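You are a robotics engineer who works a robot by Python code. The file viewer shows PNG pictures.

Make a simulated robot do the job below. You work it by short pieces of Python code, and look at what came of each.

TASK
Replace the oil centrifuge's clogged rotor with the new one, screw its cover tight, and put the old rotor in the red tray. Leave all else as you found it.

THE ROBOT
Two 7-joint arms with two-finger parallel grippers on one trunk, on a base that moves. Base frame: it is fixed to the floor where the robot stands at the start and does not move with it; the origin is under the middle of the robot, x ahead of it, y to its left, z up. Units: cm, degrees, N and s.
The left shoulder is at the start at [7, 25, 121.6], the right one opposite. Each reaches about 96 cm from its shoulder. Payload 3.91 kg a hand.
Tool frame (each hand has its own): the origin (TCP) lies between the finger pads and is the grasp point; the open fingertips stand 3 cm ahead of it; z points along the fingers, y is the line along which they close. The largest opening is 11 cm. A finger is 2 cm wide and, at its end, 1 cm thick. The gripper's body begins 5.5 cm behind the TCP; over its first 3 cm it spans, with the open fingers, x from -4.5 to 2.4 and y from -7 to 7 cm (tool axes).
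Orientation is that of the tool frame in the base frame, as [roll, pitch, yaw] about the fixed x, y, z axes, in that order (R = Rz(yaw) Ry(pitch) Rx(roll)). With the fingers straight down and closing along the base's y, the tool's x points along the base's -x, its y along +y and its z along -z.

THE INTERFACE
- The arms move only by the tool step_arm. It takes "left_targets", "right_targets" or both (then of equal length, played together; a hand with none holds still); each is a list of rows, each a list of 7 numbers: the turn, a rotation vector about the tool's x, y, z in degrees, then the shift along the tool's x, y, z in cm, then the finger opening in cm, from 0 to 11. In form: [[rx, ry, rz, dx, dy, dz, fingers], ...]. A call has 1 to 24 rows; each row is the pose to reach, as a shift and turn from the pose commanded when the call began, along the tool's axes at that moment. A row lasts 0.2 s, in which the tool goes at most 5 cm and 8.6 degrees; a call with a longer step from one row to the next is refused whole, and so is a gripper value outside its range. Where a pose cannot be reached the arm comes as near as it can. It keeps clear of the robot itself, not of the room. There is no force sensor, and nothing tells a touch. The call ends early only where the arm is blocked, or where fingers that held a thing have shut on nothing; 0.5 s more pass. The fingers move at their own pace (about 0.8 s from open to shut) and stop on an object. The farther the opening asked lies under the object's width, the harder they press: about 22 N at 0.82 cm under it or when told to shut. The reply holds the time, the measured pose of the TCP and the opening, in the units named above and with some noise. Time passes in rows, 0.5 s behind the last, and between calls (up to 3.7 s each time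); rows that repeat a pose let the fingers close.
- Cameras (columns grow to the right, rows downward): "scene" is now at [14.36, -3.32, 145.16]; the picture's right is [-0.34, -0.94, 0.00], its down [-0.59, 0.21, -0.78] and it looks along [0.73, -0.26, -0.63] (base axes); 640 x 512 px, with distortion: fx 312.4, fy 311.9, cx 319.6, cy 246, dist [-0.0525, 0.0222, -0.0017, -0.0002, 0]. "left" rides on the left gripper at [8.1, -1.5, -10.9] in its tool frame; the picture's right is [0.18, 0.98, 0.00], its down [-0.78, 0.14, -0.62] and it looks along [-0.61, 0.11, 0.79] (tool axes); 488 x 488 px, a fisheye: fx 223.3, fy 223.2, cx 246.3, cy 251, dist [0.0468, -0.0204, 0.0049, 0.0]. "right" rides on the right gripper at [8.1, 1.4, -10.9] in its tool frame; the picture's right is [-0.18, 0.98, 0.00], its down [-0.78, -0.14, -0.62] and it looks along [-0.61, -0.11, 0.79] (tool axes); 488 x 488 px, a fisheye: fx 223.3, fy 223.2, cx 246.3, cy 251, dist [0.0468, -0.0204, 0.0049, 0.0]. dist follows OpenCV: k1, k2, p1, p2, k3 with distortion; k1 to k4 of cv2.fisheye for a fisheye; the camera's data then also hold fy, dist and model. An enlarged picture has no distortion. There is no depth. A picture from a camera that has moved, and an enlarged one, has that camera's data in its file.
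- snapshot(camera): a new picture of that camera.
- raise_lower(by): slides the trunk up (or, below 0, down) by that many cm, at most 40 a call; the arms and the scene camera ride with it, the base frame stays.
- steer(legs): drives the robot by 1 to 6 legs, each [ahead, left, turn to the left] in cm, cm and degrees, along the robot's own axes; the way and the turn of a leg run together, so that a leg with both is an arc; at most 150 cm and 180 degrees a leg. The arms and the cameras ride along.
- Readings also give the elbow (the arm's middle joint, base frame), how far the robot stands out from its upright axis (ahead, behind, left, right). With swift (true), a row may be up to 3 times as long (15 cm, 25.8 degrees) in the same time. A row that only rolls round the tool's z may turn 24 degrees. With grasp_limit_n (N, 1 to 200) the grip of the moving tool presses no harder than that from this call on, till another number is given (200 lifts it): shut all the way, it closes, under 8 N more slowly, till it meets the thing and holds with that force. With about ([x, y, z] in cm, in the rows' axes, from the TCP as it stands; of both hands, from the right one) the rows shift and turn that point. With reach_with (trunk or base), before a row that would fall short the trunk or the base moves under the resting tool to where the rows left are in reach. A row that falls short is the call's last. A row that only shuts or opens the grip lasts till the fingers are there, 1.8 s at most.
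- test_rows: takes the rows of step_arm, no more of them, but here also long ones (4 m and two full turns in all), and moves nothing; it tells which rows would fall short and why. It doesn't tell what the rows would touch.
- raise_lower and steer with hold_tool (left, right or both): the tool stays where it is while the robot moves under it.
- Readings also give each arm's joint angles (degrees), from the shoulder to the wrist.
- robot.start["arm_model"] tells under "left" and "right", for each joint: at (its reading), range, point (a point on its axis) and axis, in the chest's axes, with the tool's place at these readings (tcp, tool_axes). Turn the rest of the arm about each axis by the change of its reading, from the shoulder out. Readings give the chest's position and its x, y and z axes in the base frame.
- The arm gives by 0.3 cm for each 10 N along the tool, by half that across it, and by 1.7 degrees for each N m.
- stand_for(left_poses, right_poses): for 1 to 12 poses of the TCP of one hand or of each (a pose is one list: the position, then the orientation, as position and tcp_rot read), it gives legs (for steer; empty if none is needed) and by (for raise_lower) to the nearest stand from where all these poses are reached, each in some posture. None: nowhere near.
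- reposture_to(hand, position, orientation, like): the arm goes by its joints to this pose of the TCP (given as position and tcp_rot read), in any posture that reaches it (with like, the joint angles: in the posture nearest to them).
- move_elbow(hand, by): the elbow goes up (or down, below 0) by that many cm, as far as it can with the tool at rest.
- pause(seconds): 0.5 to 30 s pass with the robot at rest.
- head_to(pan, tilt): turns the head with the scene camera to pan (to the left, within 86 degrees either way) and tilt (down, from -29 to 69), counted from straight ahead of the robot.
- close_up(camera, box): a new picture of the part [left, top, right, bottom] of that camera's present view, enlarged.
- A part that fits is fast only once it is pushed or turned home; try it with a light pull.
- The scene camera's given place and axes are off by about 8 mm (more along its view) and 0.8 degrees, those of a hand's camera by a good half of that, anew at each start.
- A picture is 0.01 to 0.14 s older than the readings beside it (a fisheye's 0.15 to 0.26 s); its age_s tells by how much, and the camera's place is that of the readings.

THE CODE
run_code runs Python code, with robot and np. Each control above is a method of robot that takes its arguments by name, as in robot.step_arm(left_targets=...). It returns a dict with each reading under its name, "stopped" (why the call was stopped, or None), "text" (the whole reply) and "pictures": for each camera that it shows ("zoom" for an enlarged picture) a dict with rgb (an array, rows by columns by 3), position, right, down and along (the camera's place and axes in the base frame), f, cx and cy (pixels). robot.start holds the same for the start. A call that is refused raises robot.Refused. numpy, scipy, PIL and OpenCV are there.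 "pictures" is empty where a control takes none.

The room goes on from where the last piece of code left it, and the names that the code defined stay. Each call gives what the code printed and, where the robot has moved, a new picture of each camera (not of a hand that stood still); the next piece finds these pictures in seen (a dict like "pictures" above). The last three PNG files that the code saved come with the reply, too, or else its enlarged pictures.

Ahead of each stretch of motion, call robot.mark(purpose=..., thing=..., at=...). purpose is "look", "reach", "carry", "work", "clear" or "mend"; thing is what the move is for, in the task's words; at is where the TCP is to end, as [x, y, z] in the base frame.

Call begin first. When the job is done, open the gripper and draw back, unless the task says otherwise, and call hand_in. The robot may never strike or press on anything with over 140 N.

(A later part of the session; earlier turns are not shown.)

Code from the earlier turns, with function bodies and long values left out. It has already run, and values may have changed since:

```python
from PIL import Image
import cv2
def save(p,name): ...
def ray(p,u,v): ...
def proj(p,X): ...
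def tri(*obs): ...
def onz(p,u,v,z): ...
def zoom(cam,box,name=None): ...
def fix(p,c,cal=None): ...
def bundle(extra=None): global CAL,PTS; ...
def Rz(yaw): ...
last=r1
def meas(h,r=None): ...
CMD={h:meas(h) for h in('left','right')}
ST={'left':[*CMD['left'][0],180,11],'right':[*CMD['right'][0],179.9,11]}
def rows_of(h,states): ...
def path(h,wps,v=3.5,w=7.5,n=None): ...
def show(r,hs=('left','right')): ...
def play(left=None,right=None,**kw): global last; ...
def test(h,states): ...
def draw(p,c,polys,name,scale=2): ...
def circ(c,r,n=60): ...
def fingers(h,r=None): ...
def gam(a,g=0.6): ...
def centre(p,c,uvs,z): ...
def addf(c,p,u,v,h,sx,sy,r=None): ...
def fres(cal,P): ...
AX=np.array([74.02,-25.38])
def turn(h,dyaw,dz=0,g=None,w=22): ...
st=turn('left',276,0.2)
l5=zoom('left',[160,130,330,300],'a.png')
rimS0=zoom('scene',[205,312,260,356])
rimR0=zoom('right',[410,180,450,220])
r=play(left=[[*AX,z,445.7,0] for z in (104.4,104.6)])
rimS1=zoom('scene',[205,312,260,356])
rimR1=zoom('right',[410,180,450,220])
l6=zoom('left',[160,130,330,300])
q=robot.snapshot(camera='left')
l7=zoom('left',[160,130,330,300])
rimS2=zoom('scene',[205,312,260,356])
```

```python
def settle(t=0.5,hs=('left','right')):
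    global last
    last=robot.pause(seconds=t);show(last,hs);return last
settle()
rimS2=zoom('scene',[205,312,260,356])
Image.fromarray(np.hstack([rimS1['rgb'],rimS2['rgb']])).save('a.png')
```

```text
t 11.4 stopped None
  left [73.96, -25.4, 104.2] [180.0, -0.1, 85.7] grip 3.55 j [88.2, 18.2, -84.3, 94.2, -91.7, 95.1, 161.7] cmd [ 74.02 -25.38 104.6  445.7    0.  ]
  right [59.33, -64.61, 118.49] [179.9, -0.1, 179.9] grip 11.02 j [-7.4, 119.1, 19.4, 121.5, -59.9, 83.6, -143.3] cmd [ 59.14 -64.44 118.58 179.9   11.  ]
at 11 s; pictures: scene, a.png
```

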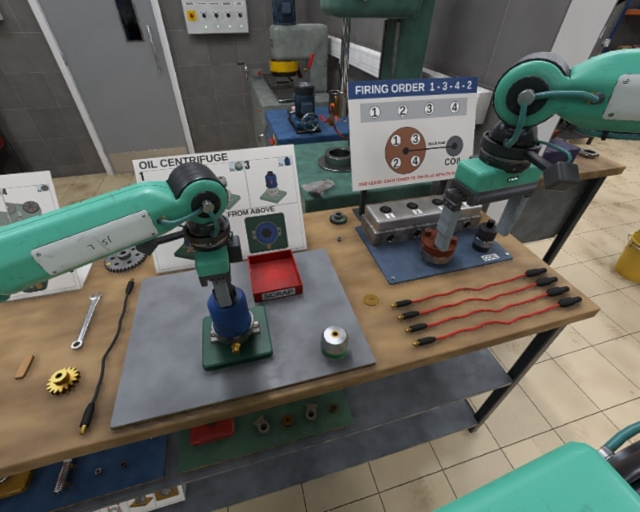

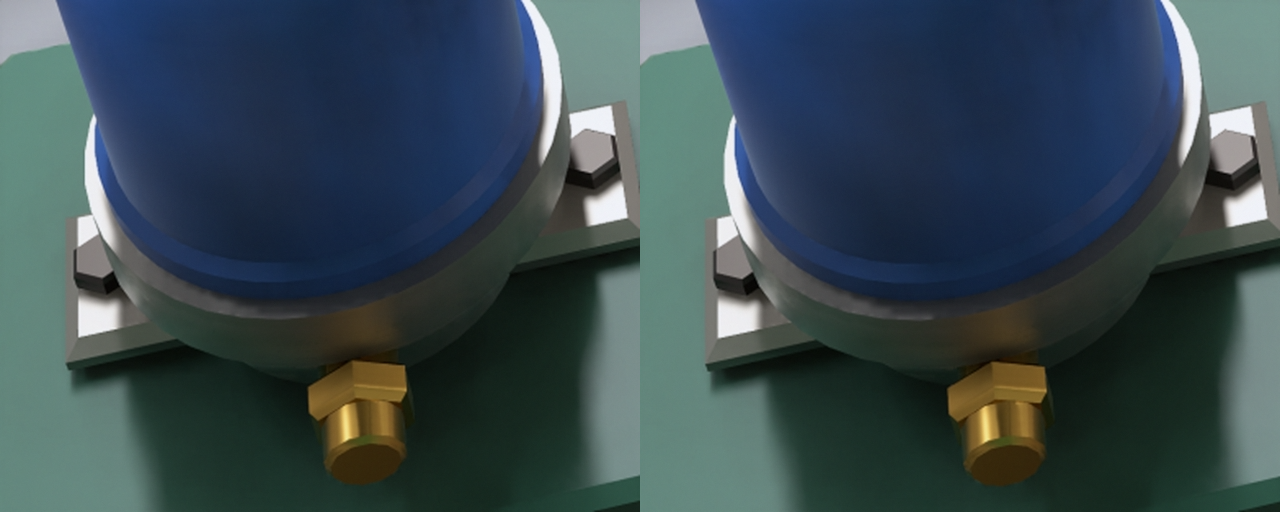

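```python
AX=np.array([74.01,-25.41])
robot.mark(purpose='reach',thing="oil centrifuge's cover (new grip for the next stroke)",at=[*AX,104.2])
ST['left']=[*AX,104.2,445.7,6.0]
st=[[*AX,104.2,445.7,0],[*AX,104.2,445.7,6.0]]+turn('left',-300)+[[*AX,104.2,145.7,0]]
r=play(left=st)
if not r['stopped'] and 3.4<r['left_grip_width']<3.75:
    robot.mark(purpose='work',thing="oil centrifuge's cover (unscrew)",at=[*AX,104.65])
    r=play(left=turn('left',150,0.45))
rimS3=zoom('scene',[205,312,260,356],'a.png');l7=zoom('left',[160,130,330,300],'b.png')
```

```text
t 16.1 stopped None
  left [74.0, -25.4, 104.25] [179.9, -0.3, 145.8] grip 3.55 j [88.9, 18.1, -85.2, 93.8, -90.8, 94.7, -138.4] cmd [ 74.01 -25.41 104.2  145.7    0.  ]
t 18.3 stopped None
  left [73.94, -25.33, 104.31] [179.8, 0.0, -64.5] grip 3.55 j [89.3, 18.3, -85.4, 94.1, -90.3, 94.4, 11.5] cmd [ 74.01 -25.41 104.65 295.7    0.  ]
at 18 s; pictures: scene, left, a.png, b.png
```

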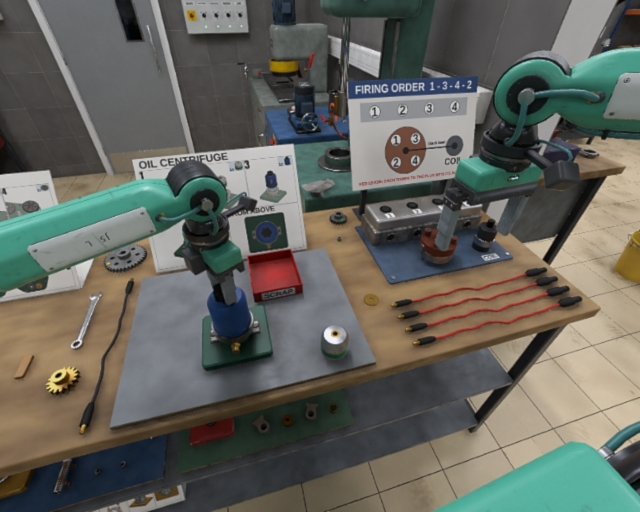

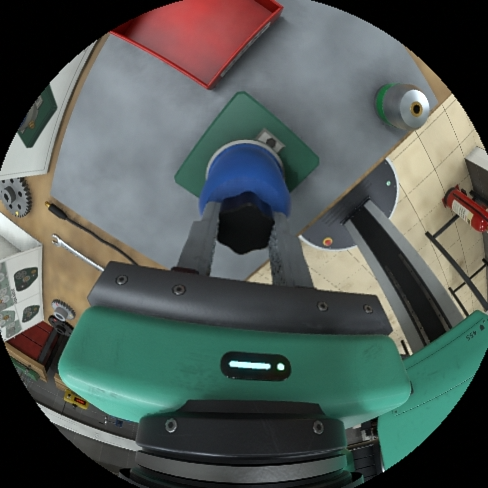

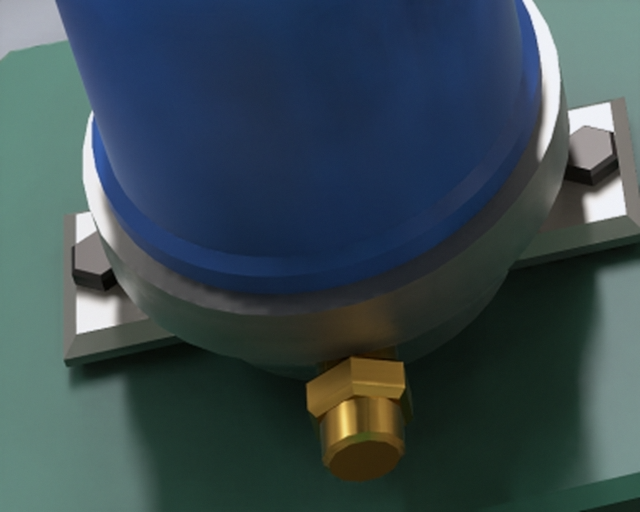

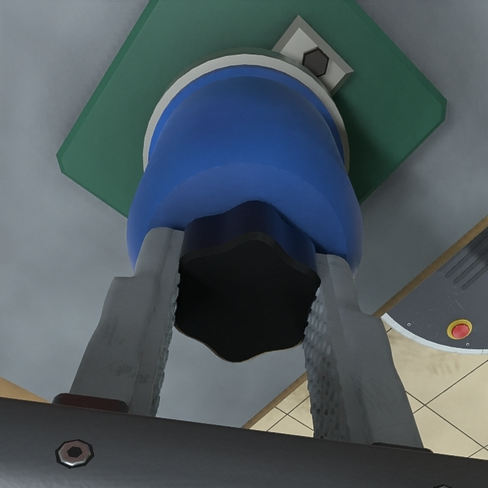

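```python
r=play(left=turn('left',150,0.08))
rimS4=zoom('scene',[205,312,260,356],'a.png');l8=zoom('left',[160,130,330,300],'b.png')
```

```text
t 20.3 stopped None
  left [74.02, -25.42, 104.45] [179.9, -0.1, 85.7] grip 3.55 j [88.8, 18.2, -84.6, 94.3, -91.1, 94.9, 161.9] cmd [ 74.01 -25.41 104.73 445.7    0.  ]
at 20 s; pictures: scene, left, a.png, b.png
```

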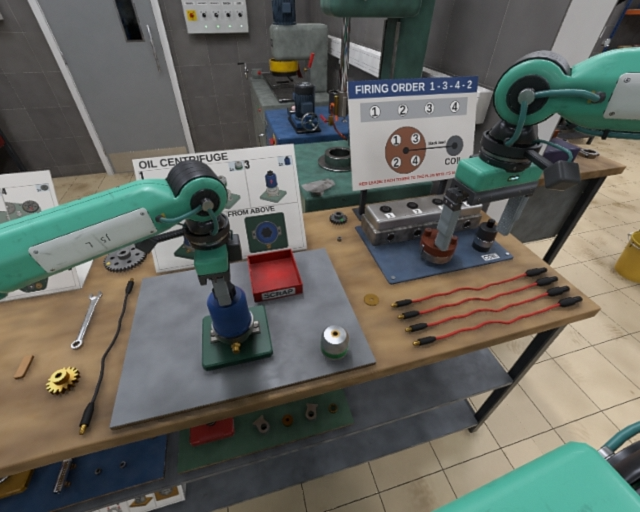

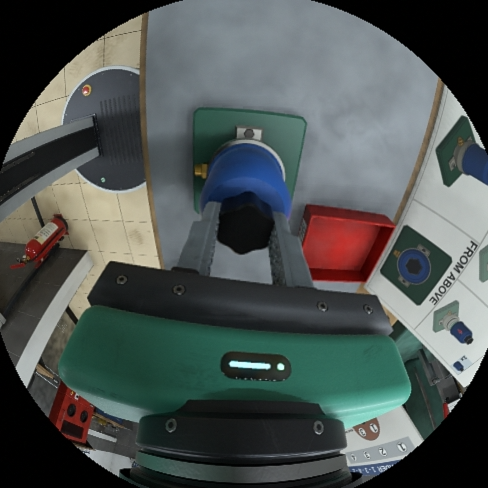

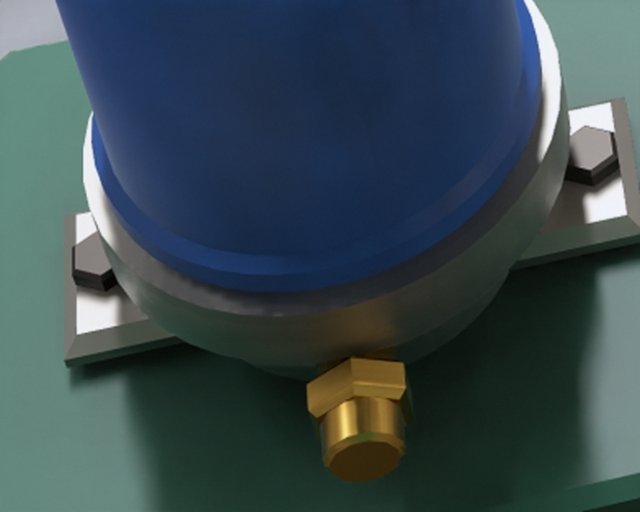

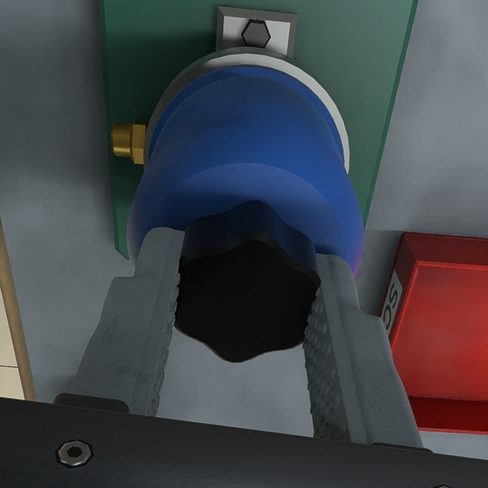

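```python
settle(hs=('left',))
rimS5=zoom('scene',[205,312,260,356],'a.png')
```

```text
t 20.8 stopped None
  left [74.02, -25.43, 104.45] [179.9, -0.1, 85.8] grip 3.55 j [88.8, 18.2, -84.6, 94.3, -91.1, 94.9, 161.9] cmd [ 74.01 -25.41 104.73 445.7    0.  ]
at 21 s; pictures: scene, a.png
```

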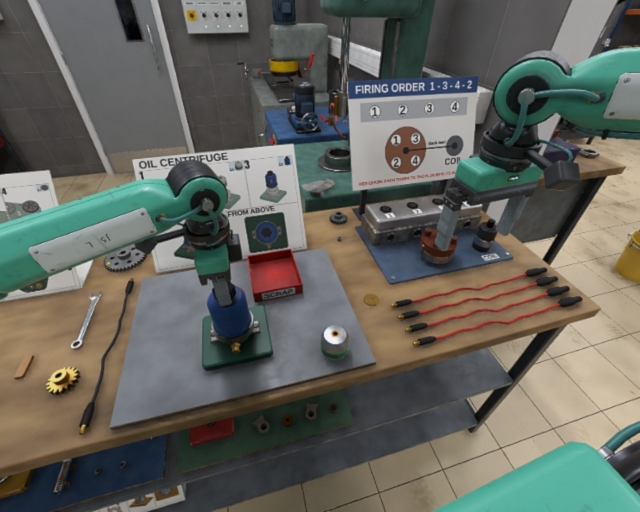

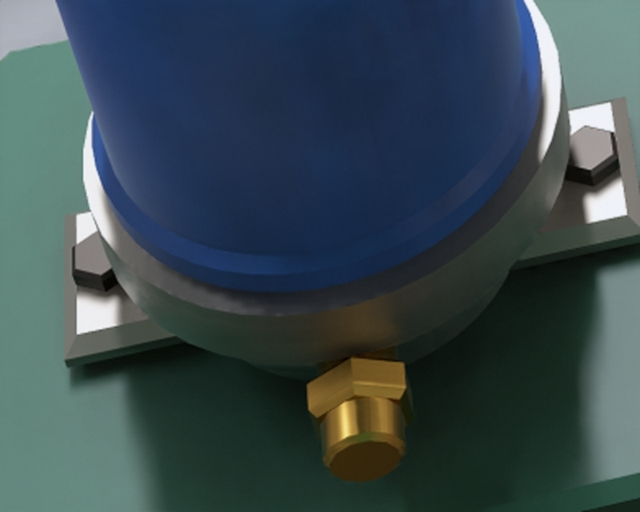

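```python
robot.mark(purpose='reach',thing="oil centrifuge's cover (new grip for the next stroke)",at=[*AX,104.3])
ST['left']=[*AX,104.3,445.7,6.0]
st=[[*AX,104.4,445.7,0],[*AX,104.3,445.7,6.0]]+turn('left',-300)+[[*AX,104.3,145.7,0]]
r=play(left=st)
if not r['stopped'] and 3.4<r['left_grip_width']<3.75:
    robot.mark(purpose='work',thing="oil centrifuge's cover (unscrew)",at=[*AX,104.8])
    r=play(left=turn('left',160,0.5))
rimS6=zoom('scene',[205,312,260,356],'a.png');l9=zoom('left',[160,130,330,300],'b.png')
```

```text
t 25.2 stopped None
  left [74.01, -25.42, 104.26] [179.7, -0.1, 145.4] grip 3.55 j [89.7, 18.1, -86.1, 93.9, -90.3, 94.0, -138.6] cmd [ 74.01 -25.41 104.3  145.7    0.  ]
t 27.4 stopped None
  left [73.91, -25.42, 104.34] [179.9, 0.2, -54.1] grip 3.55 j [89.2, 18.2, -85.2, 94.1, -90.4, 94.6, 21.9] cmd [ 74.01 -25.41 104.8  305.7    0.  ]
at 27 s; pictures: scene, left, a.png, b.png
```

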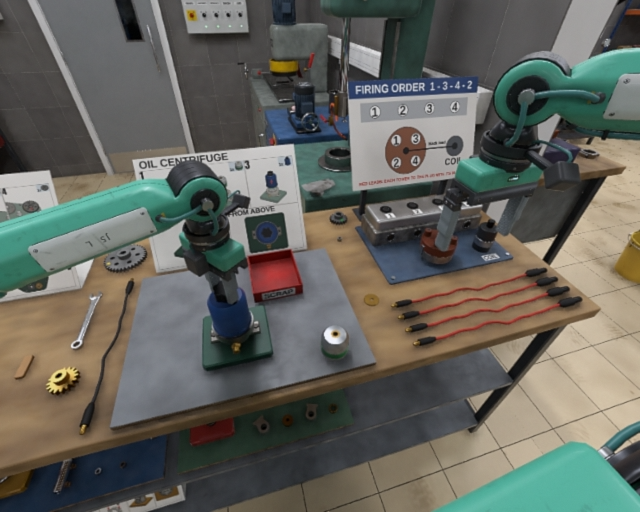

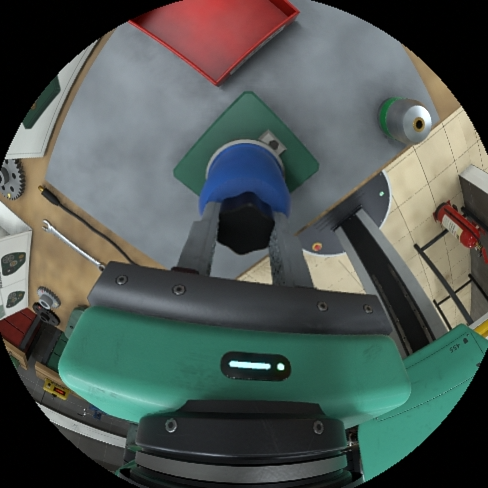

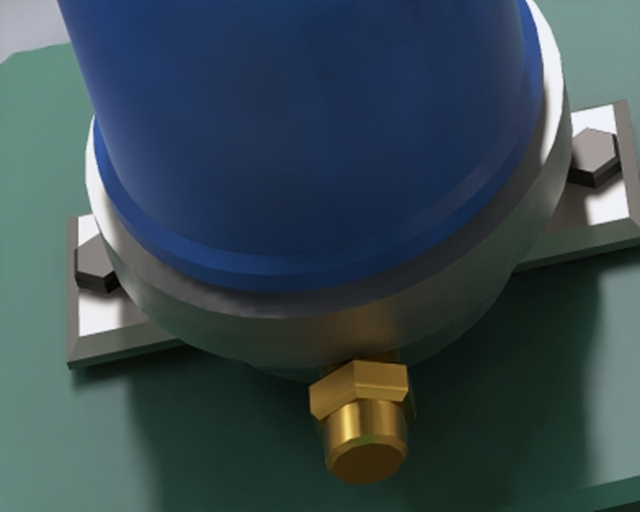

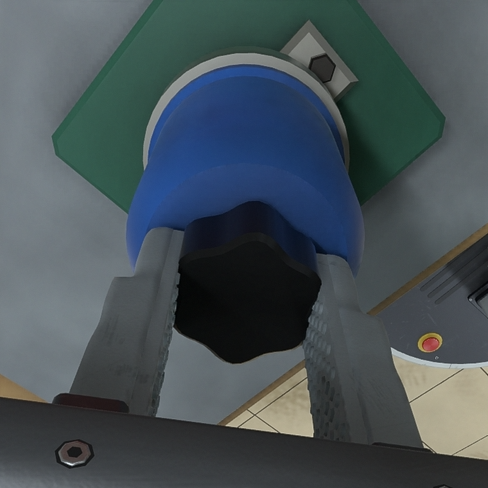

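```python
r=play(left=turn('left',140,0.02))
rimS7=zoom('scene',[205,312,260,356],'a.png');l10=zoom('left',[160,130,330,300],'b.png')
```

```text
t 29.3 stopped None
  left [73.99, -25.62, 104.32] [-179.8, 0.0, 85.9] grip 3.55 j [89.4, 18.2, -85.3, 94.0, -90.3, 94.4, 161.8] cmd [ 74.01 -25.41 104.82 445.7    0.  ]
at 29 s; pictures: scene, left, a.png, b.png
```

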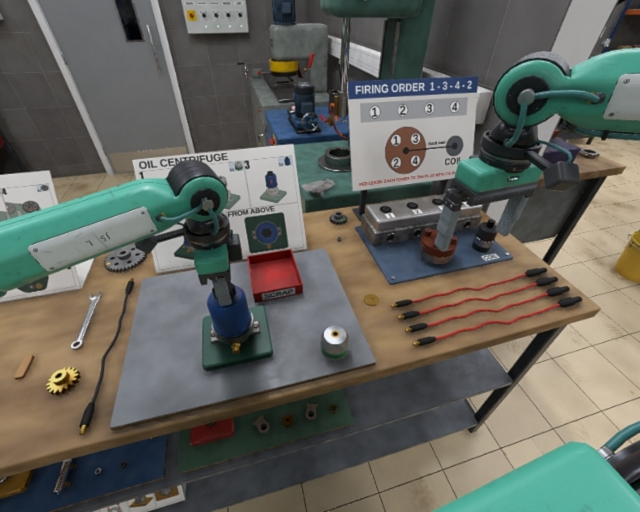

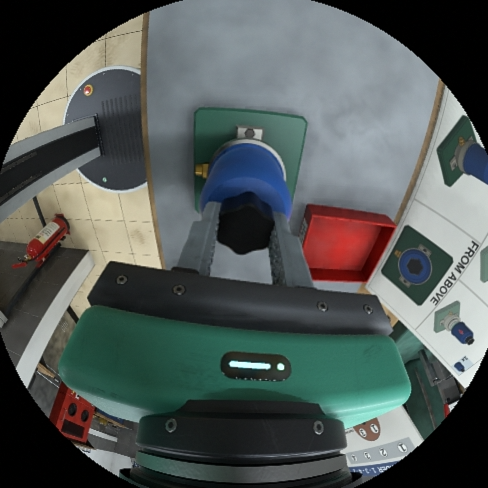

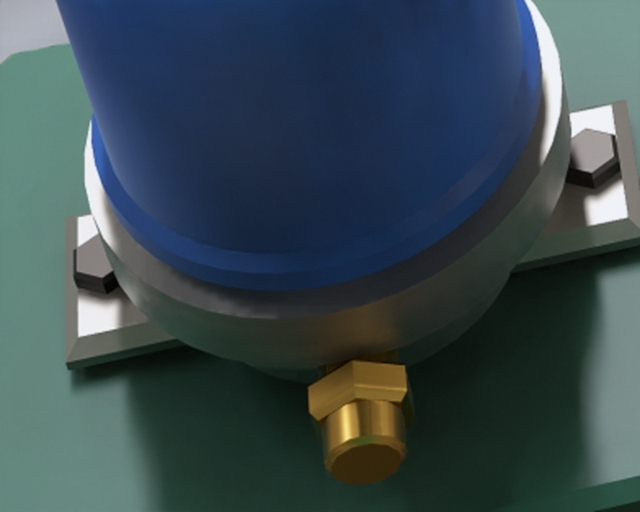

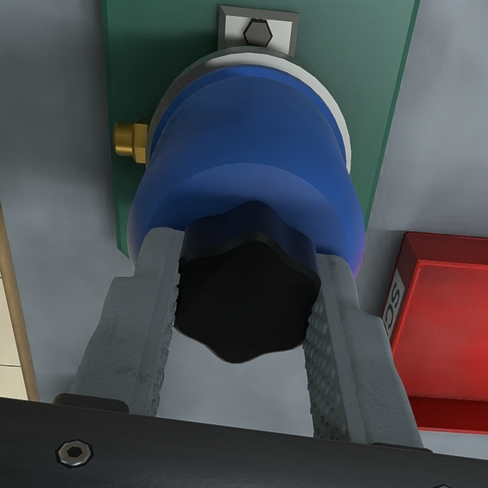

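```python
robot.mark(purpose='carry',thing="oil centrifuge's cover (lift off)",at=[*AX,115])
r=play(left=[[*AX,z,445.7,0] for z in (105.0,105.2,105.35,105.4)])
rimS8=zoom('scene',[205,312,260,356],'a.png');l11=zoom('left',[160,130,330,300],'b.png')
```

```text
t 30.4 stopped None
  left [73.9, -25.59, 104.77] [-179.8, -0.2, 85.8] grip 3.55 j [89.6, 18.1, -85.3, 94.0, -90.1, 94.7, 161.9] cmd [ 74.01 -25.41 105.4  445.7    0.  ]
at 30 s; pictures: scene, a.png, b.png
```

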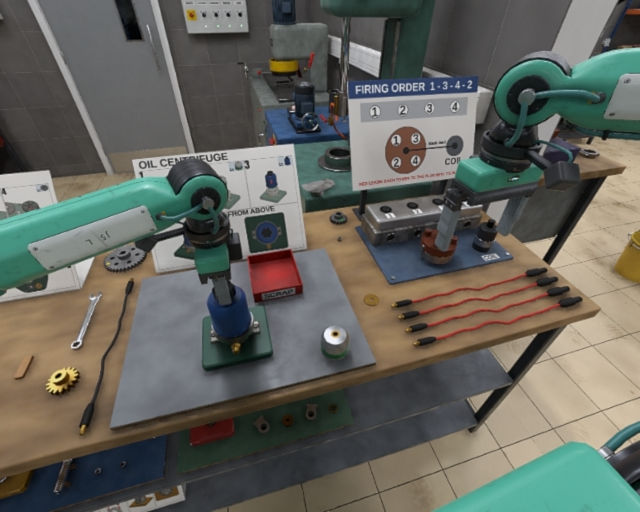

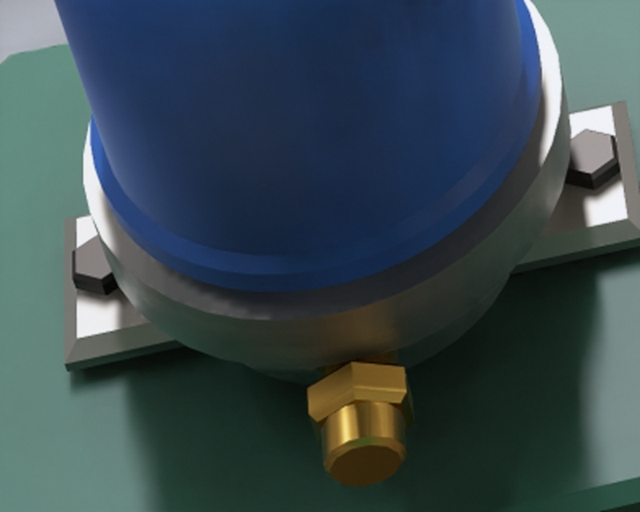

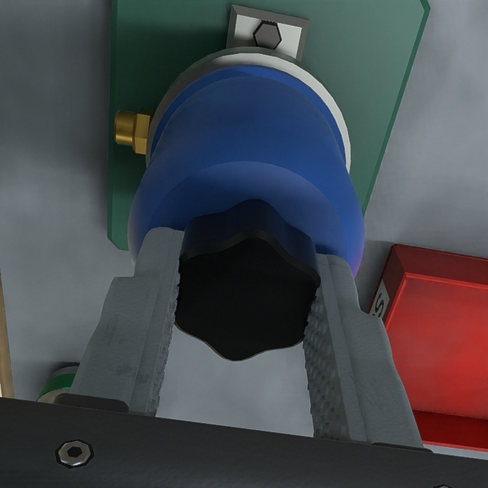

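```python
settle(hs=('left',))
rimS9=zoom('scene',[205,312,260,356]);l12=zoom('left',[160,130,330,300]);rimR2=zoom('right',[410,180,450,220])
def blue(a):
    a=a.astype(float);return (a[...,2]-a[...,0])/(a.sum(-1)+10)
def shift(a,b,box):
    x0,y0,x1,y1=box;g=lambda q:cv2.cvtColor(q,cv2.COLOR_RGB2GRAY).astype(np.float32)
    m=cv2.matchTemplate(g(b),g(a)[y0:y1,x0:x1],cv2.TM_CCOEFF_NORMED);y,x=np.unravel_index(m.argmax(),m.shape)
    sx=(m[y,x-1]-m[y,x+1])/(2*(m[y,x-1]-2*m[y,x]+m[y,x+1]));sy=(m[y-1,x]-m[y+1,x])/(2*(m[y-1,x]-2*m[y,x]+m[y+1,x]))
    return np.array([x+sx-x0,y+sy-y0])
def rimm(p):
    B=cv2.GaussianBlur(blue(p['rgb']),(0,0),1.2);M=np.clip((B-0.12)/0.2,0,1)
    s=shift(rimS2['rgb'],p['rgb'],(305,385,415,490))
    bottom=M[:,280:320].sum(0).mean();yy=int(round(s[1]))
    left=200-M[125+yy:140+yy,:200].sum(1).mean();right=400+M[55+yy:75+yy,400:].sum(1).mean()
    return np.round([bottom-s[1],left-s[0],right-s[0]],1),s.round(1),p['position']
for n,p in [('300',rimS0),('300',rimS2),('450',rimS3),('600',rimS5),('760',rimS6),('900',rimS7),('pull',rimS8),('now',rimS9)]:print(n,*rimm(p))
Image.fromarray(np.hstack([l10['rgb'],l12['rgb']])).save('a.png');Image.fromarray(np.hstack([rimR1['rgb'],rimR2['rgb']])).save('b.png')
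s7=zoom('scene',[180,275,305,375],'c.png')
```

```text
t 30.9 stopped None
  left [73.92, -25.59, 104.78] [-179.7, -0.2, 85.8] grip 3.55 j [89.6, 18.0, -85.3, 94.0, -90.0, 94.8, 161.9] cmd [ 74.01 -25.41 105.4  445.7    0.  ]
300 [262.5 129.8 520.8] [ 0.  -1.3] [ 31.25 -28.79 144.71]
300 [262.2 129.3 520.9] [0. 0.] [ 31.34 -28.79 144.69]
450 [278.5 119.4 516.8] [-1.4 -4.4] [ 31.32 -28.79 144.57]
600 [270.  126.5 509.5] [-0.7 -3.9] [ 31.36 -28.79 144.57]
760 [268.2 118.8 503.5] [ 1.7 -1.6] [ 31.4  -28.75 144.64]
900 [254.  126.7 521.2] [ 0.4 -1.1] [ 31.38 -28.79 144.64]
pull [254.4 126.4 520.8] [-0.2  0.2] [ 31.46 -28.81 144.63]
now [254.1 126.3 521. ] [-0.2  0.2] [ 31.47 -28.81 144.63]
at 31 s; pictures: scene, a.png, b.png, c.png
```

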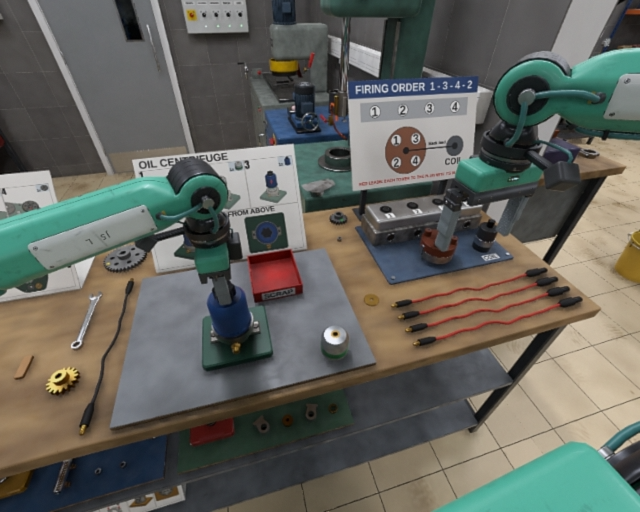

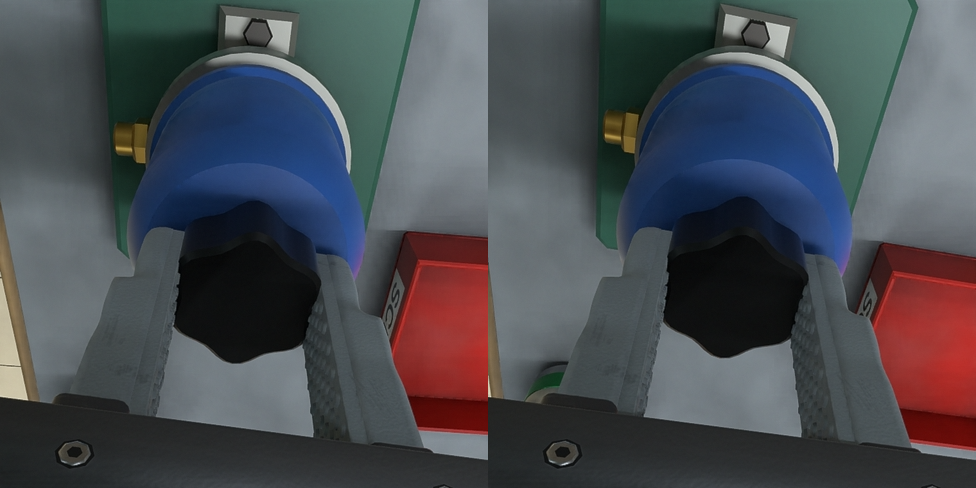

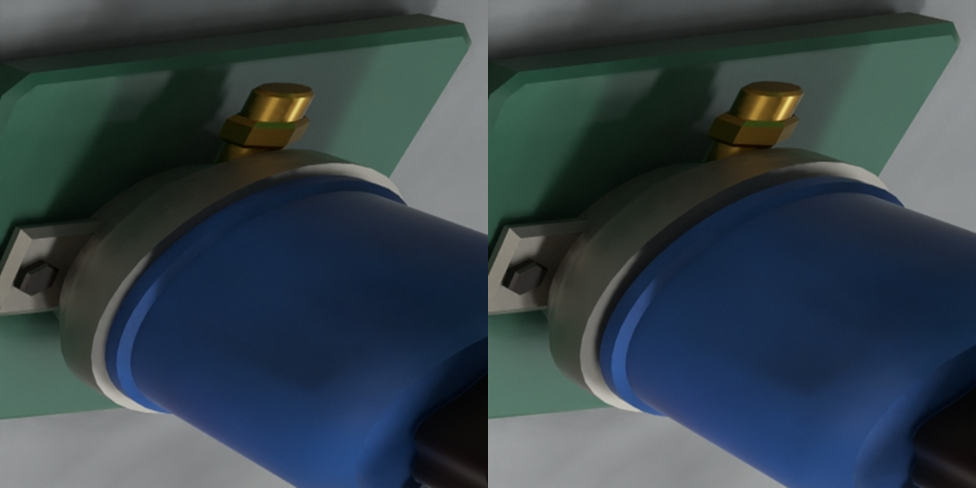

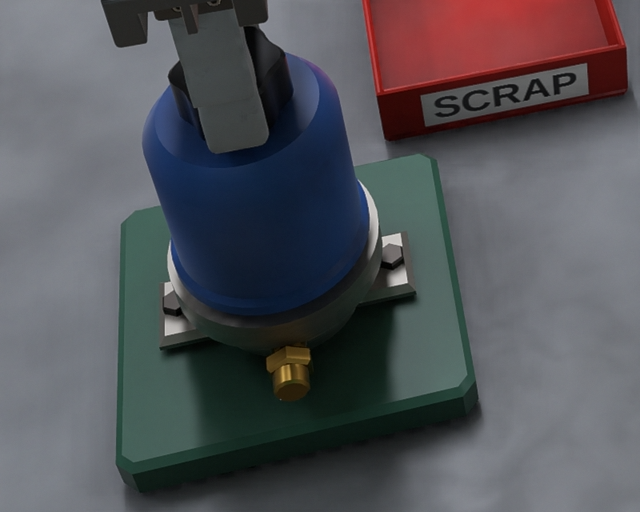

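```python
def edges(p):
    a=p['rgb'].astype(np.float32);s=shift(rimS2['rgb'],p['rgb'],(305,385,415,490))
    a=cv2.warpAffine(a,np.float32([[1,0,-s[0]],[0,1,-s[1]]]),(640,512))
    D=cv2.GaussianBlur(a[...,2]-a[...,0],(0,0),1.0);out=[]
    def pk(g,o):
        i=g.argmax();w=g[max(i-3,0):i+4].clip(0);return o+(w*np.arange(max(i-3,0),max(i-3,0)+len(w))).sum()/w.sum()+.5
    for x0,y0,y1 in((190,265,300),(280,280,315),(400,250,290)):
        out.append(np.mean([pk(-np.diff(D[y0:y1,x]),y0) for x in range(x0-8,x0+8)]))
    out.append(np.mean([pk(np.diff(D[y,80:110]),80) for y in range(130,150)]))
    out.append(np.mean([pk(-np.diff(D[y,528:556]),528) for y in range(55,75)]))
    return np.round(out,1),a
ims=[]
for n,p in [('300',rimS0),('300',rimS2),('450',rimS3),('600',rimS5),('760',rimS6),('900',rimS7),('pull',rimS8),('now',rimS9)]:
    e,a=edges(p);print(n,e);ims.append(a[240:340,220:340])
Image.fromarray(gam(cv2.resize(np.hstack(ims),None,fx=1.3,fy=4).clip(0,255))).save('a.png')
f=fix(rimS9,'s');print(proj(f,[[70.1,-25.4,93.5],[70.1,-25.4,94.5],[71.1,-25.4,93.5]]))
```

```text
300 [283.8 300.  272.2  94.4 539.5]
300 [283.7 300.2 272.1  94.1 539.7]
450 [281.9 297.7 269.6  93.2 539.7]
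600 [279.8 295.3 267.1  92.5 539.4]
760 [278.1 293.1 264.6  91.6 538.5]
900 [276.3 291.2 262.3  91.  538.2]
pull [276.3 291.1 262.3  90.5 538.3]
now [276.3 291.2 262.3  90.5 538.4]
[[352.20852315 274.96493644]
 [342.35220073 239.7412156 ]
 [344.62901638 228.12232926]]
at 31 s; pictures: a.png
```

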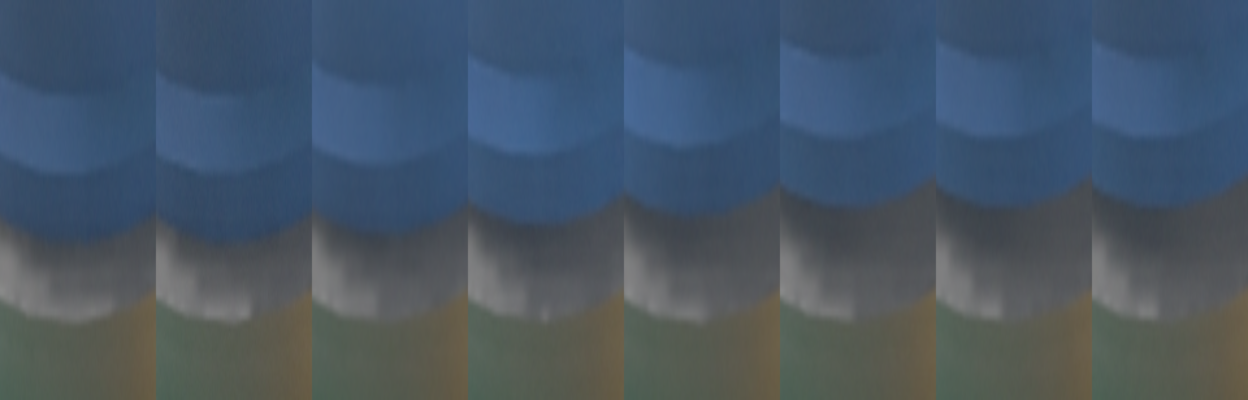

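```python
def unstroke(zg):
    robot.mark(purpose='reach',thing="oil centrifuge's cover (new grip for the next stroke)",at=[*AX,zg])
    zn=last['left_position'][2]
    ST['left']=[*AX,zn,445.7,6.0]
    st=[[*AX,zn,445.7,0],[*AX,zn,445.7,6.0]]+turn('left',-300,zg-zn)+[[*AX,zg,145.7,0]]
    r=play(left=st)
    if not r['stopped'] and 3.4<r['left_grip_width']<3.75:
        robot.mark(purpose='work',thing="oil centrifuge's cover (unscrew)",at=[*AX,zg+0.6])
        r=play(left=turn('left',300,0.6))
unstroke(104.35)
rimS10=zoom('scene',[205,312,260,356],'a.png');l13=zoom('left',[160,130,330,300],'b.png');print(edges(rimS10)[0])
```

```text
t 35.6 stopped None
  left [73.93, -25.49, 104.41] [179.8, -0.2, 145.5] grip 3.55 j [89.1, 18.0, -85.2, 93.8, -90.7, 94.7, -138.7] cmd [ 74.01 -25.41 104.35 145.7    0.  ]
t 39.0 stopped None
  left [73.9, -25.39, 104.46] [-179.9, -0.2, 85.6] grip 3.57 j [89.4, 18.1, -85.2, 94.1, -90.5, 94.7, 161.7] cmd [ 74.01 -25.41 104.95 445.7    0.  ]
[272.7 286.9 257.6  89.7 537.1]
at 39 s; pictures: scene, a.png, b.png
```

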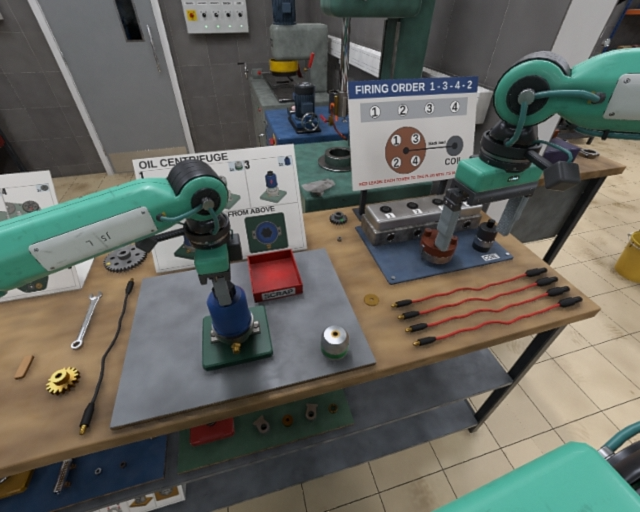

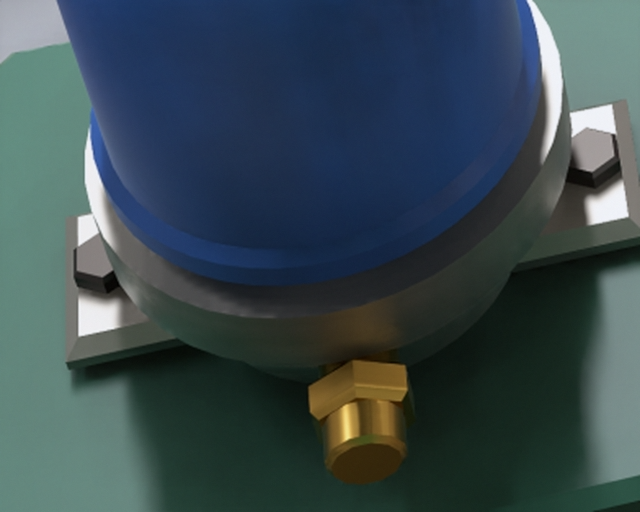

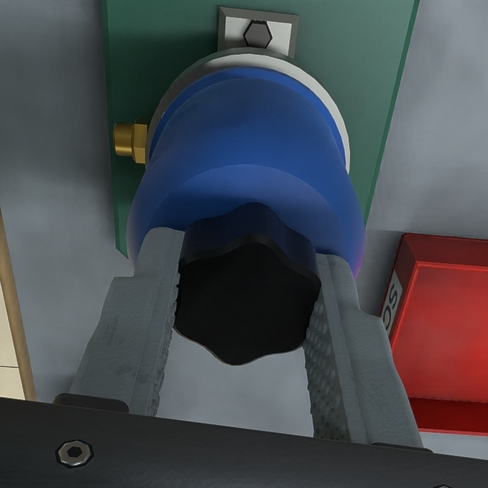

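```python
unstroke(104.48)
rimS11=zoom('scene',[205,312,260,356],'a.png');l14=zoom('left',[160,130,330,300],'b.png')
try:print(edges(rimS11)[0])
except Exception as e:print(e)
```

```text
t 43.4 stopped None
  left [73.99, -25.49, 104.53] [179.9, -0.2, 145.7] grip 3.52 j [89.8, 18.0, -85.8, 93.7, -90.1, 94.3, -138.5] cmd [ 74.01 -25.41 104.48 145.7    0.  ]
t 46.9 stopped None
  left [73.99, -25.51, 105.02] [-179.8, -0.2, 85.8] grip 3.52 j [89.8, 18.0, -85.1, 93.7, -89.9, 95.0, 161.5] cmd [ 74.01 -25.41 105.08 445.7    0.  ]
[283.7 296.7 274.1  85.2 529.2]
at 47 s; pictures: scene, left, a.png, b.png
```

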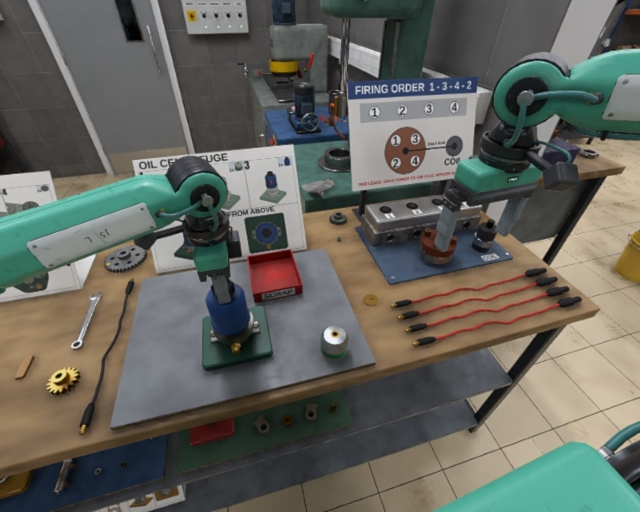

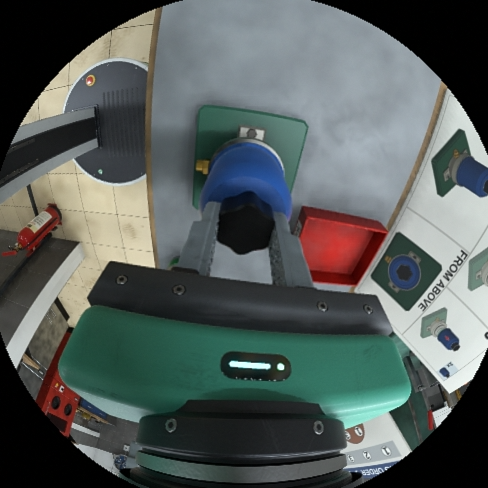

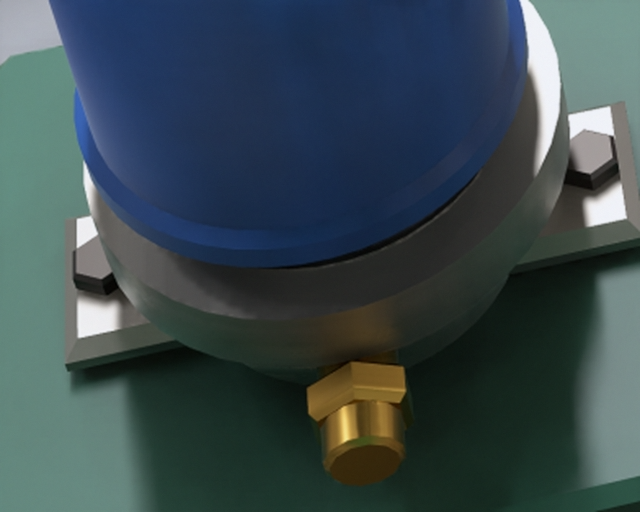

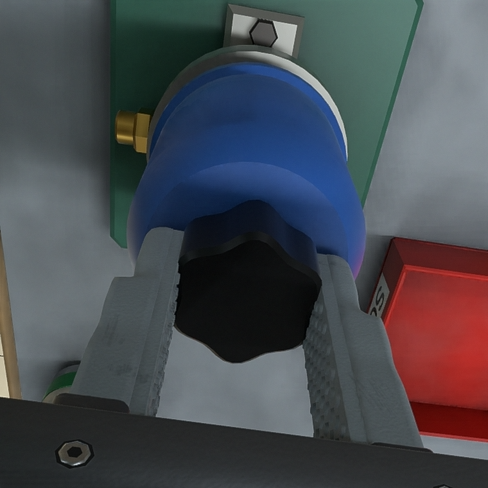

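```python
PARK=[70,-4,116.5,445.7,0]
robot.mark(purpose='carry',thing="oil centrifuge's cover (lift off, hold aside)",at=PARK[:3])
st=[[*AX,z,445.7,0] for z in (105.6,106.8,108.4,110.2,112,113.8)]
ST0=ST['left'];ST['left']=st[-1]
st+=[[AX[0],AX[1]+0.1,115.3,445.7,0],[73.8,-24.3,116.2,445.7,0]]
a=np.array(st[-1]);b=np.array(PARK)
st+=[list(a+(b-a)*k) for k in (0.11,0.26,0.43,0.6,0.76,0.89,0.97,1.0)]
ST['left']=ST0
test('left',st)
r=play(left=st)
s8=zoom('scene',[180,275,305,375],'a.png');r8=zoom('right',[390,160,475,245],'b.png');l15=zoom('left',[160,130,330,300],'c.png')
```

```text
every row is in reach
t 48.1 stopped stopped in row 4 (left hand): the held thing left the tool; the commanded pose is now the measured one
  left [74.12, -25.5, 110.03] [-179.7, -0.2, 85.5] grip 0.0 j [93.5, 17.5, -82.5, 92.5, -86.3, 98.5, 161.2] cmd [ 70.   -4.  116.5 445.7   0. ]
time_s: 48.1
left_position: [74.12, -25.5, 110.03]
left_tcp_rot: [-179.7, -0.2, 85.5]
left_grip_width: 0.0
left_joint angles: [93.5, 17.5, -82.5, 92.5, -86.3, 98.5, 161.2]
left_elbow: [62.59, 9.77, 123.84]
right_position: [59.27, -64.65, 118.4]
right_tcp_rot: [179.9, -0.1, 179.9]
right_grip_width: 11.02
right_joint angles: [-7.5, 119.2, 19.5, 121.5, -59.9, 83.5, -143.3]
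right_elbow: [28.21, -85.06, 140.66]
left joints allow a turn about the tool's z of: [330.0, -10.0]
trunk travel left (down, up): [-64.6, 29.4]
robot x, y, heading: [17.26, -25.36, -0.2]
stands out: [62.9, 29.0, 41.9, 68.5]
chest position: [17.36, -25.61, 121.1]
chest axes: [[1.0, -0.0029, -0.0032], [0.0029, 1.0, 0.0014], [0.0032, -0.0015, 1.0]]
head pan, tilt: [-19.6, 38.6]
stopped in row 4 (left hand): the held thing left the tool; the commanded pose is now the measured one
at 48 s; pictures: scene, left, a.png, b.png, c.png
```

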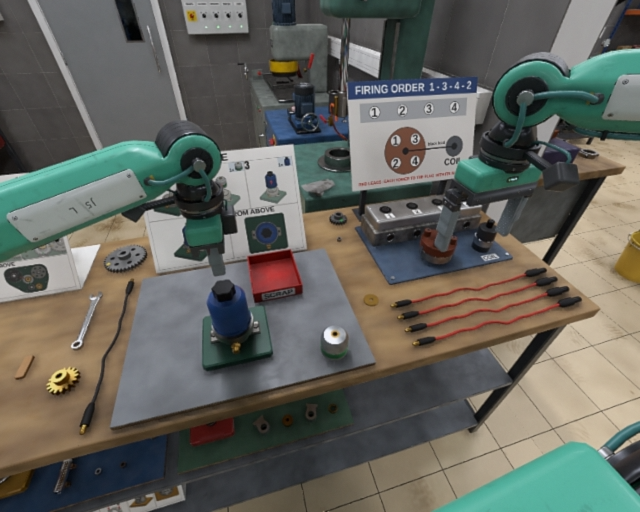

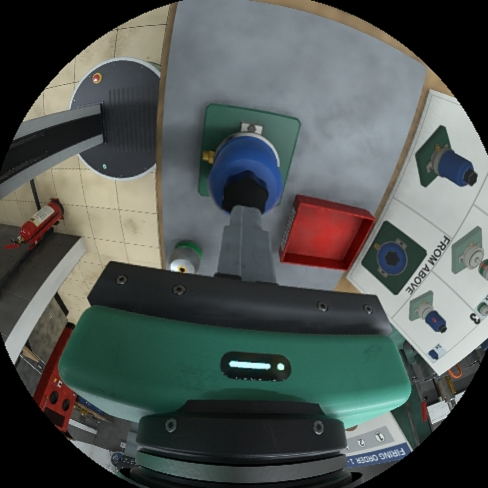

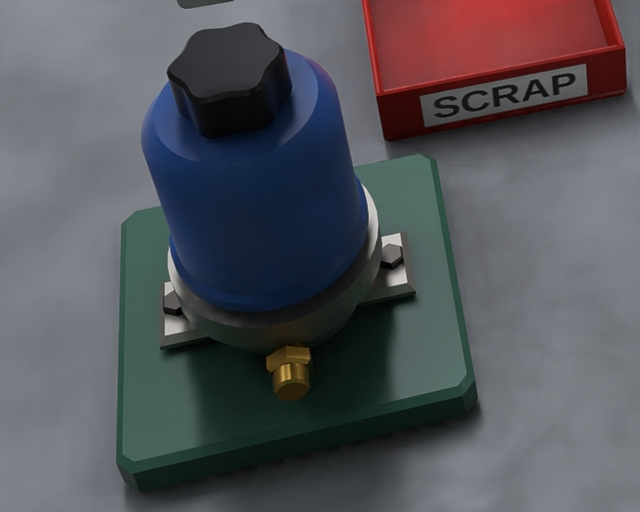

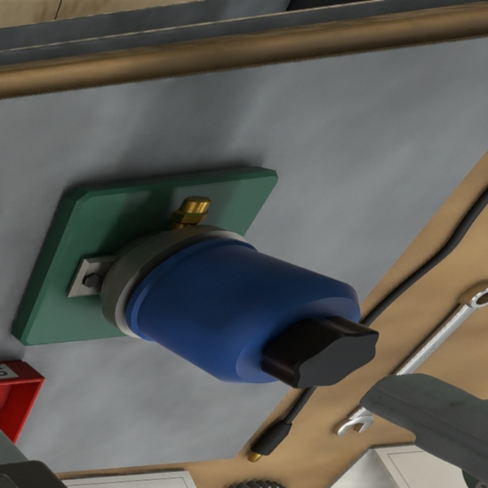

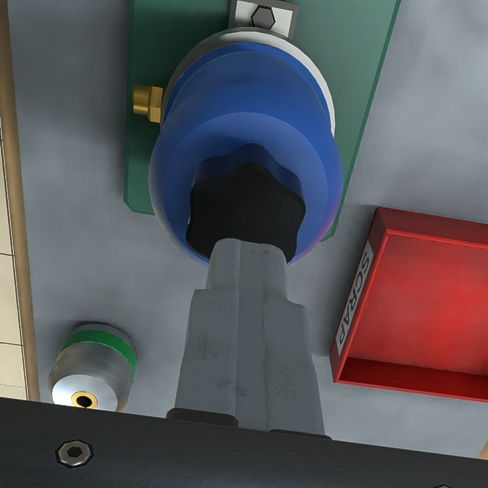

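```python
def resync(h,g):
    p,R=meas(h);CMD[h]=(p,R);y=last[h+'_tcp_rot'][2];y+=360*round((ST[h][3]-y)/360);ST[h]=[*p,y,g]
resync('left',0)
settle(hs=('left',))
rimS12=zoom('scene',[205,312,260,356]);rimR3=zoom('right',[410,180,450,220])
Image.fromarray(np.hstack([rimS11['rgb'],rimS12['rgb']])).save('a.png');Image.fromarray(np.hstack([rimR2['rgb'],rimR3['rgb']])).save('b.png')
def edges(p):
    a=p['rgb'].astype(np.float32);s=shift(rimS2['rgb'],p['rgb'],(305,385,415,490))
    a=cv2.warpAffine(a,np.float32([[1,0,-s[0]],[0,1,-s[1]]]),(640,512))
    D=cv2.GaussianBlur(a[...,2]-a[...,0],(0,0),1.0);out=[]
    def pk(g,o):
        i=g.argmax();w=g[max(i-3,0):i+4].clip(0);return o+(w*np.arange(max(i-3,0),max(i-3,0)+len(w))).sum()/w.sum()+.5
    for x0,y0,y1 in((190,225,300),(280,240,315),(400,210,290)):
        out.append(np.median([pk(-np.diff(D[y0:y1,x]),y0) for x in range(x0-8,x0+8)]))
    out.append(np.median([pk(np.diff(D[y,65:110]),65) for y in range(110,130)]))
    out.append(np.median([pk(-np.diff(D[y,518:556]),518) for y in range(35,55)]))
    return np.round(out,1)
for p in(rimS2,rimS9,rimS10,rimS11,rimS12):print(edges(p))
l16=zoom('left',[160,130,330,300],'c.png')
```

```text
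t 48.6 stopped None
  left [74.15, -25.5, 110.03] [-179.7, -0.2, 85.5] grip 0.0 j [93.5, 17.5, -82.5, 92.4, -86.3, 98.5, 161.2] cmd [ 74.12 -25.5  110.03 445.5    0.  ]
[283.7 300.3 272.   94.2 537.5]
[276.4 291.2 262.3  90.2 537.4]
[272.6 286.9 257.6  88.8 536.6]
[257.3 266.4 231.8  74.5 525.3]
[269.9 283.9 254.   88.1 535.8]
at 49 s; pictures: scene, a.png, b.png, c.png
```

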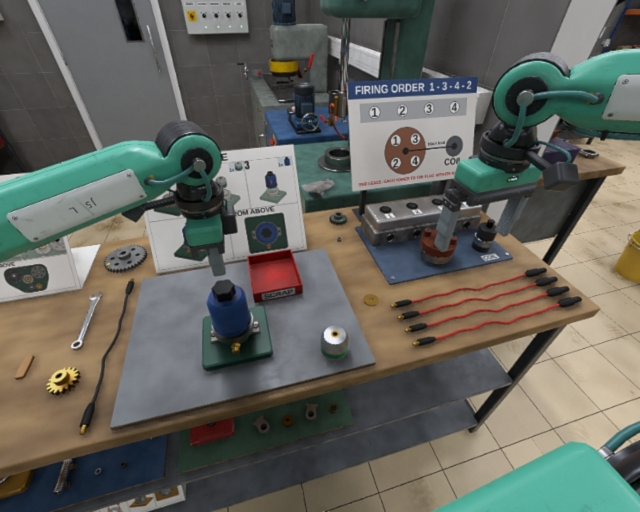

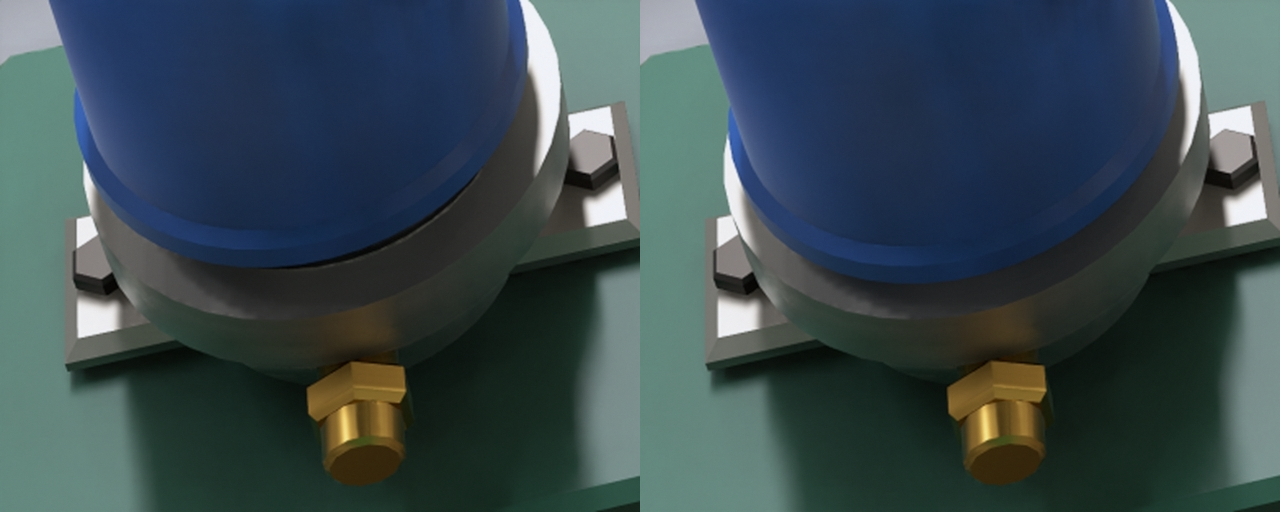

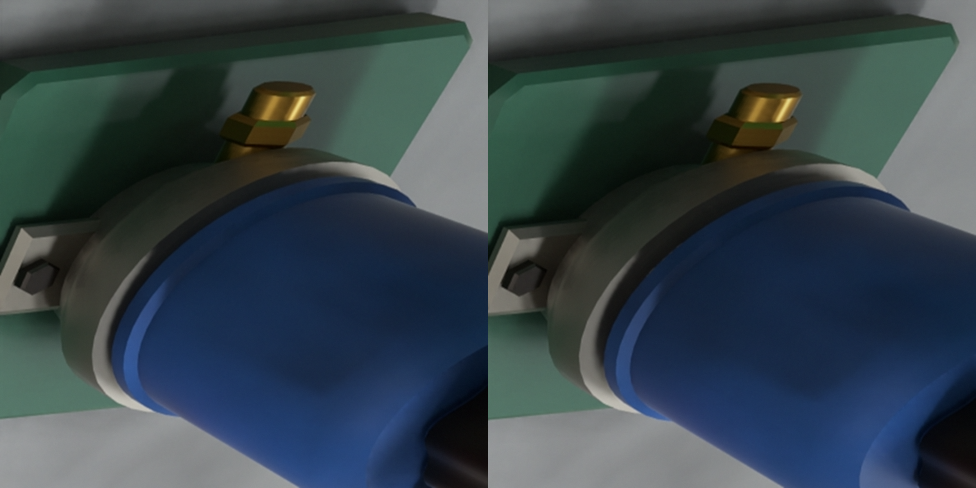

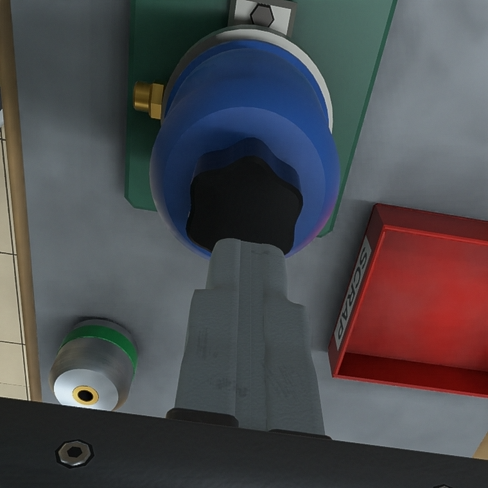

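```python
pts=np.array([onz(fix(l16,'l'),u,v,103.3) for u,v in [(252,156),(301,191),(293,249),(186,226),(194,176)]])
for p in pts: d=p[:2]-AX;print(np.degrees(np.arctan2(d[1],d[0])).round(1)%60,np.hypot(*d).round(2))
AX=np.array([74.0,-25.40])
robot.mark(purpose='mend',thing="oil centrifuge's cover (grip again after it slipped)",at=[*AX,104.52])
ST['left'][4]=6.0
st=turn('left',265.7-ST['left'][3],0,w=18)
n=len(st);z0=ST['left'][2];p0=np.array(ST['left'][:2])
for i,s in enumerate(st):
    k=(i+1)/n;s[2]=z0+(104.52-z0)*(3*k*k-2*k**3);s[0],s[1]=p0+(AX-p0)*k
try: r=play(left=st+[[*AX,104.52,265.7,0]])
except robot.Refused as e:
    print('refused',e)
l17=zoom('left',[160,130,330,300],'c.png');rimS13=zoom('scene',[205,312,260,356],'a.png');print(edges(rimS13))
```

```text
26.5 1.96
28.0 2.08
29.1 2.2
18.80000000000001 1.99
26.099999999999994 2.02
refused row 2 steps farther than a row can; nothing moved
[269.9 283.8 254.   88.1 535.8]
at 49 s; pictures: scene, c.png, a.png
```

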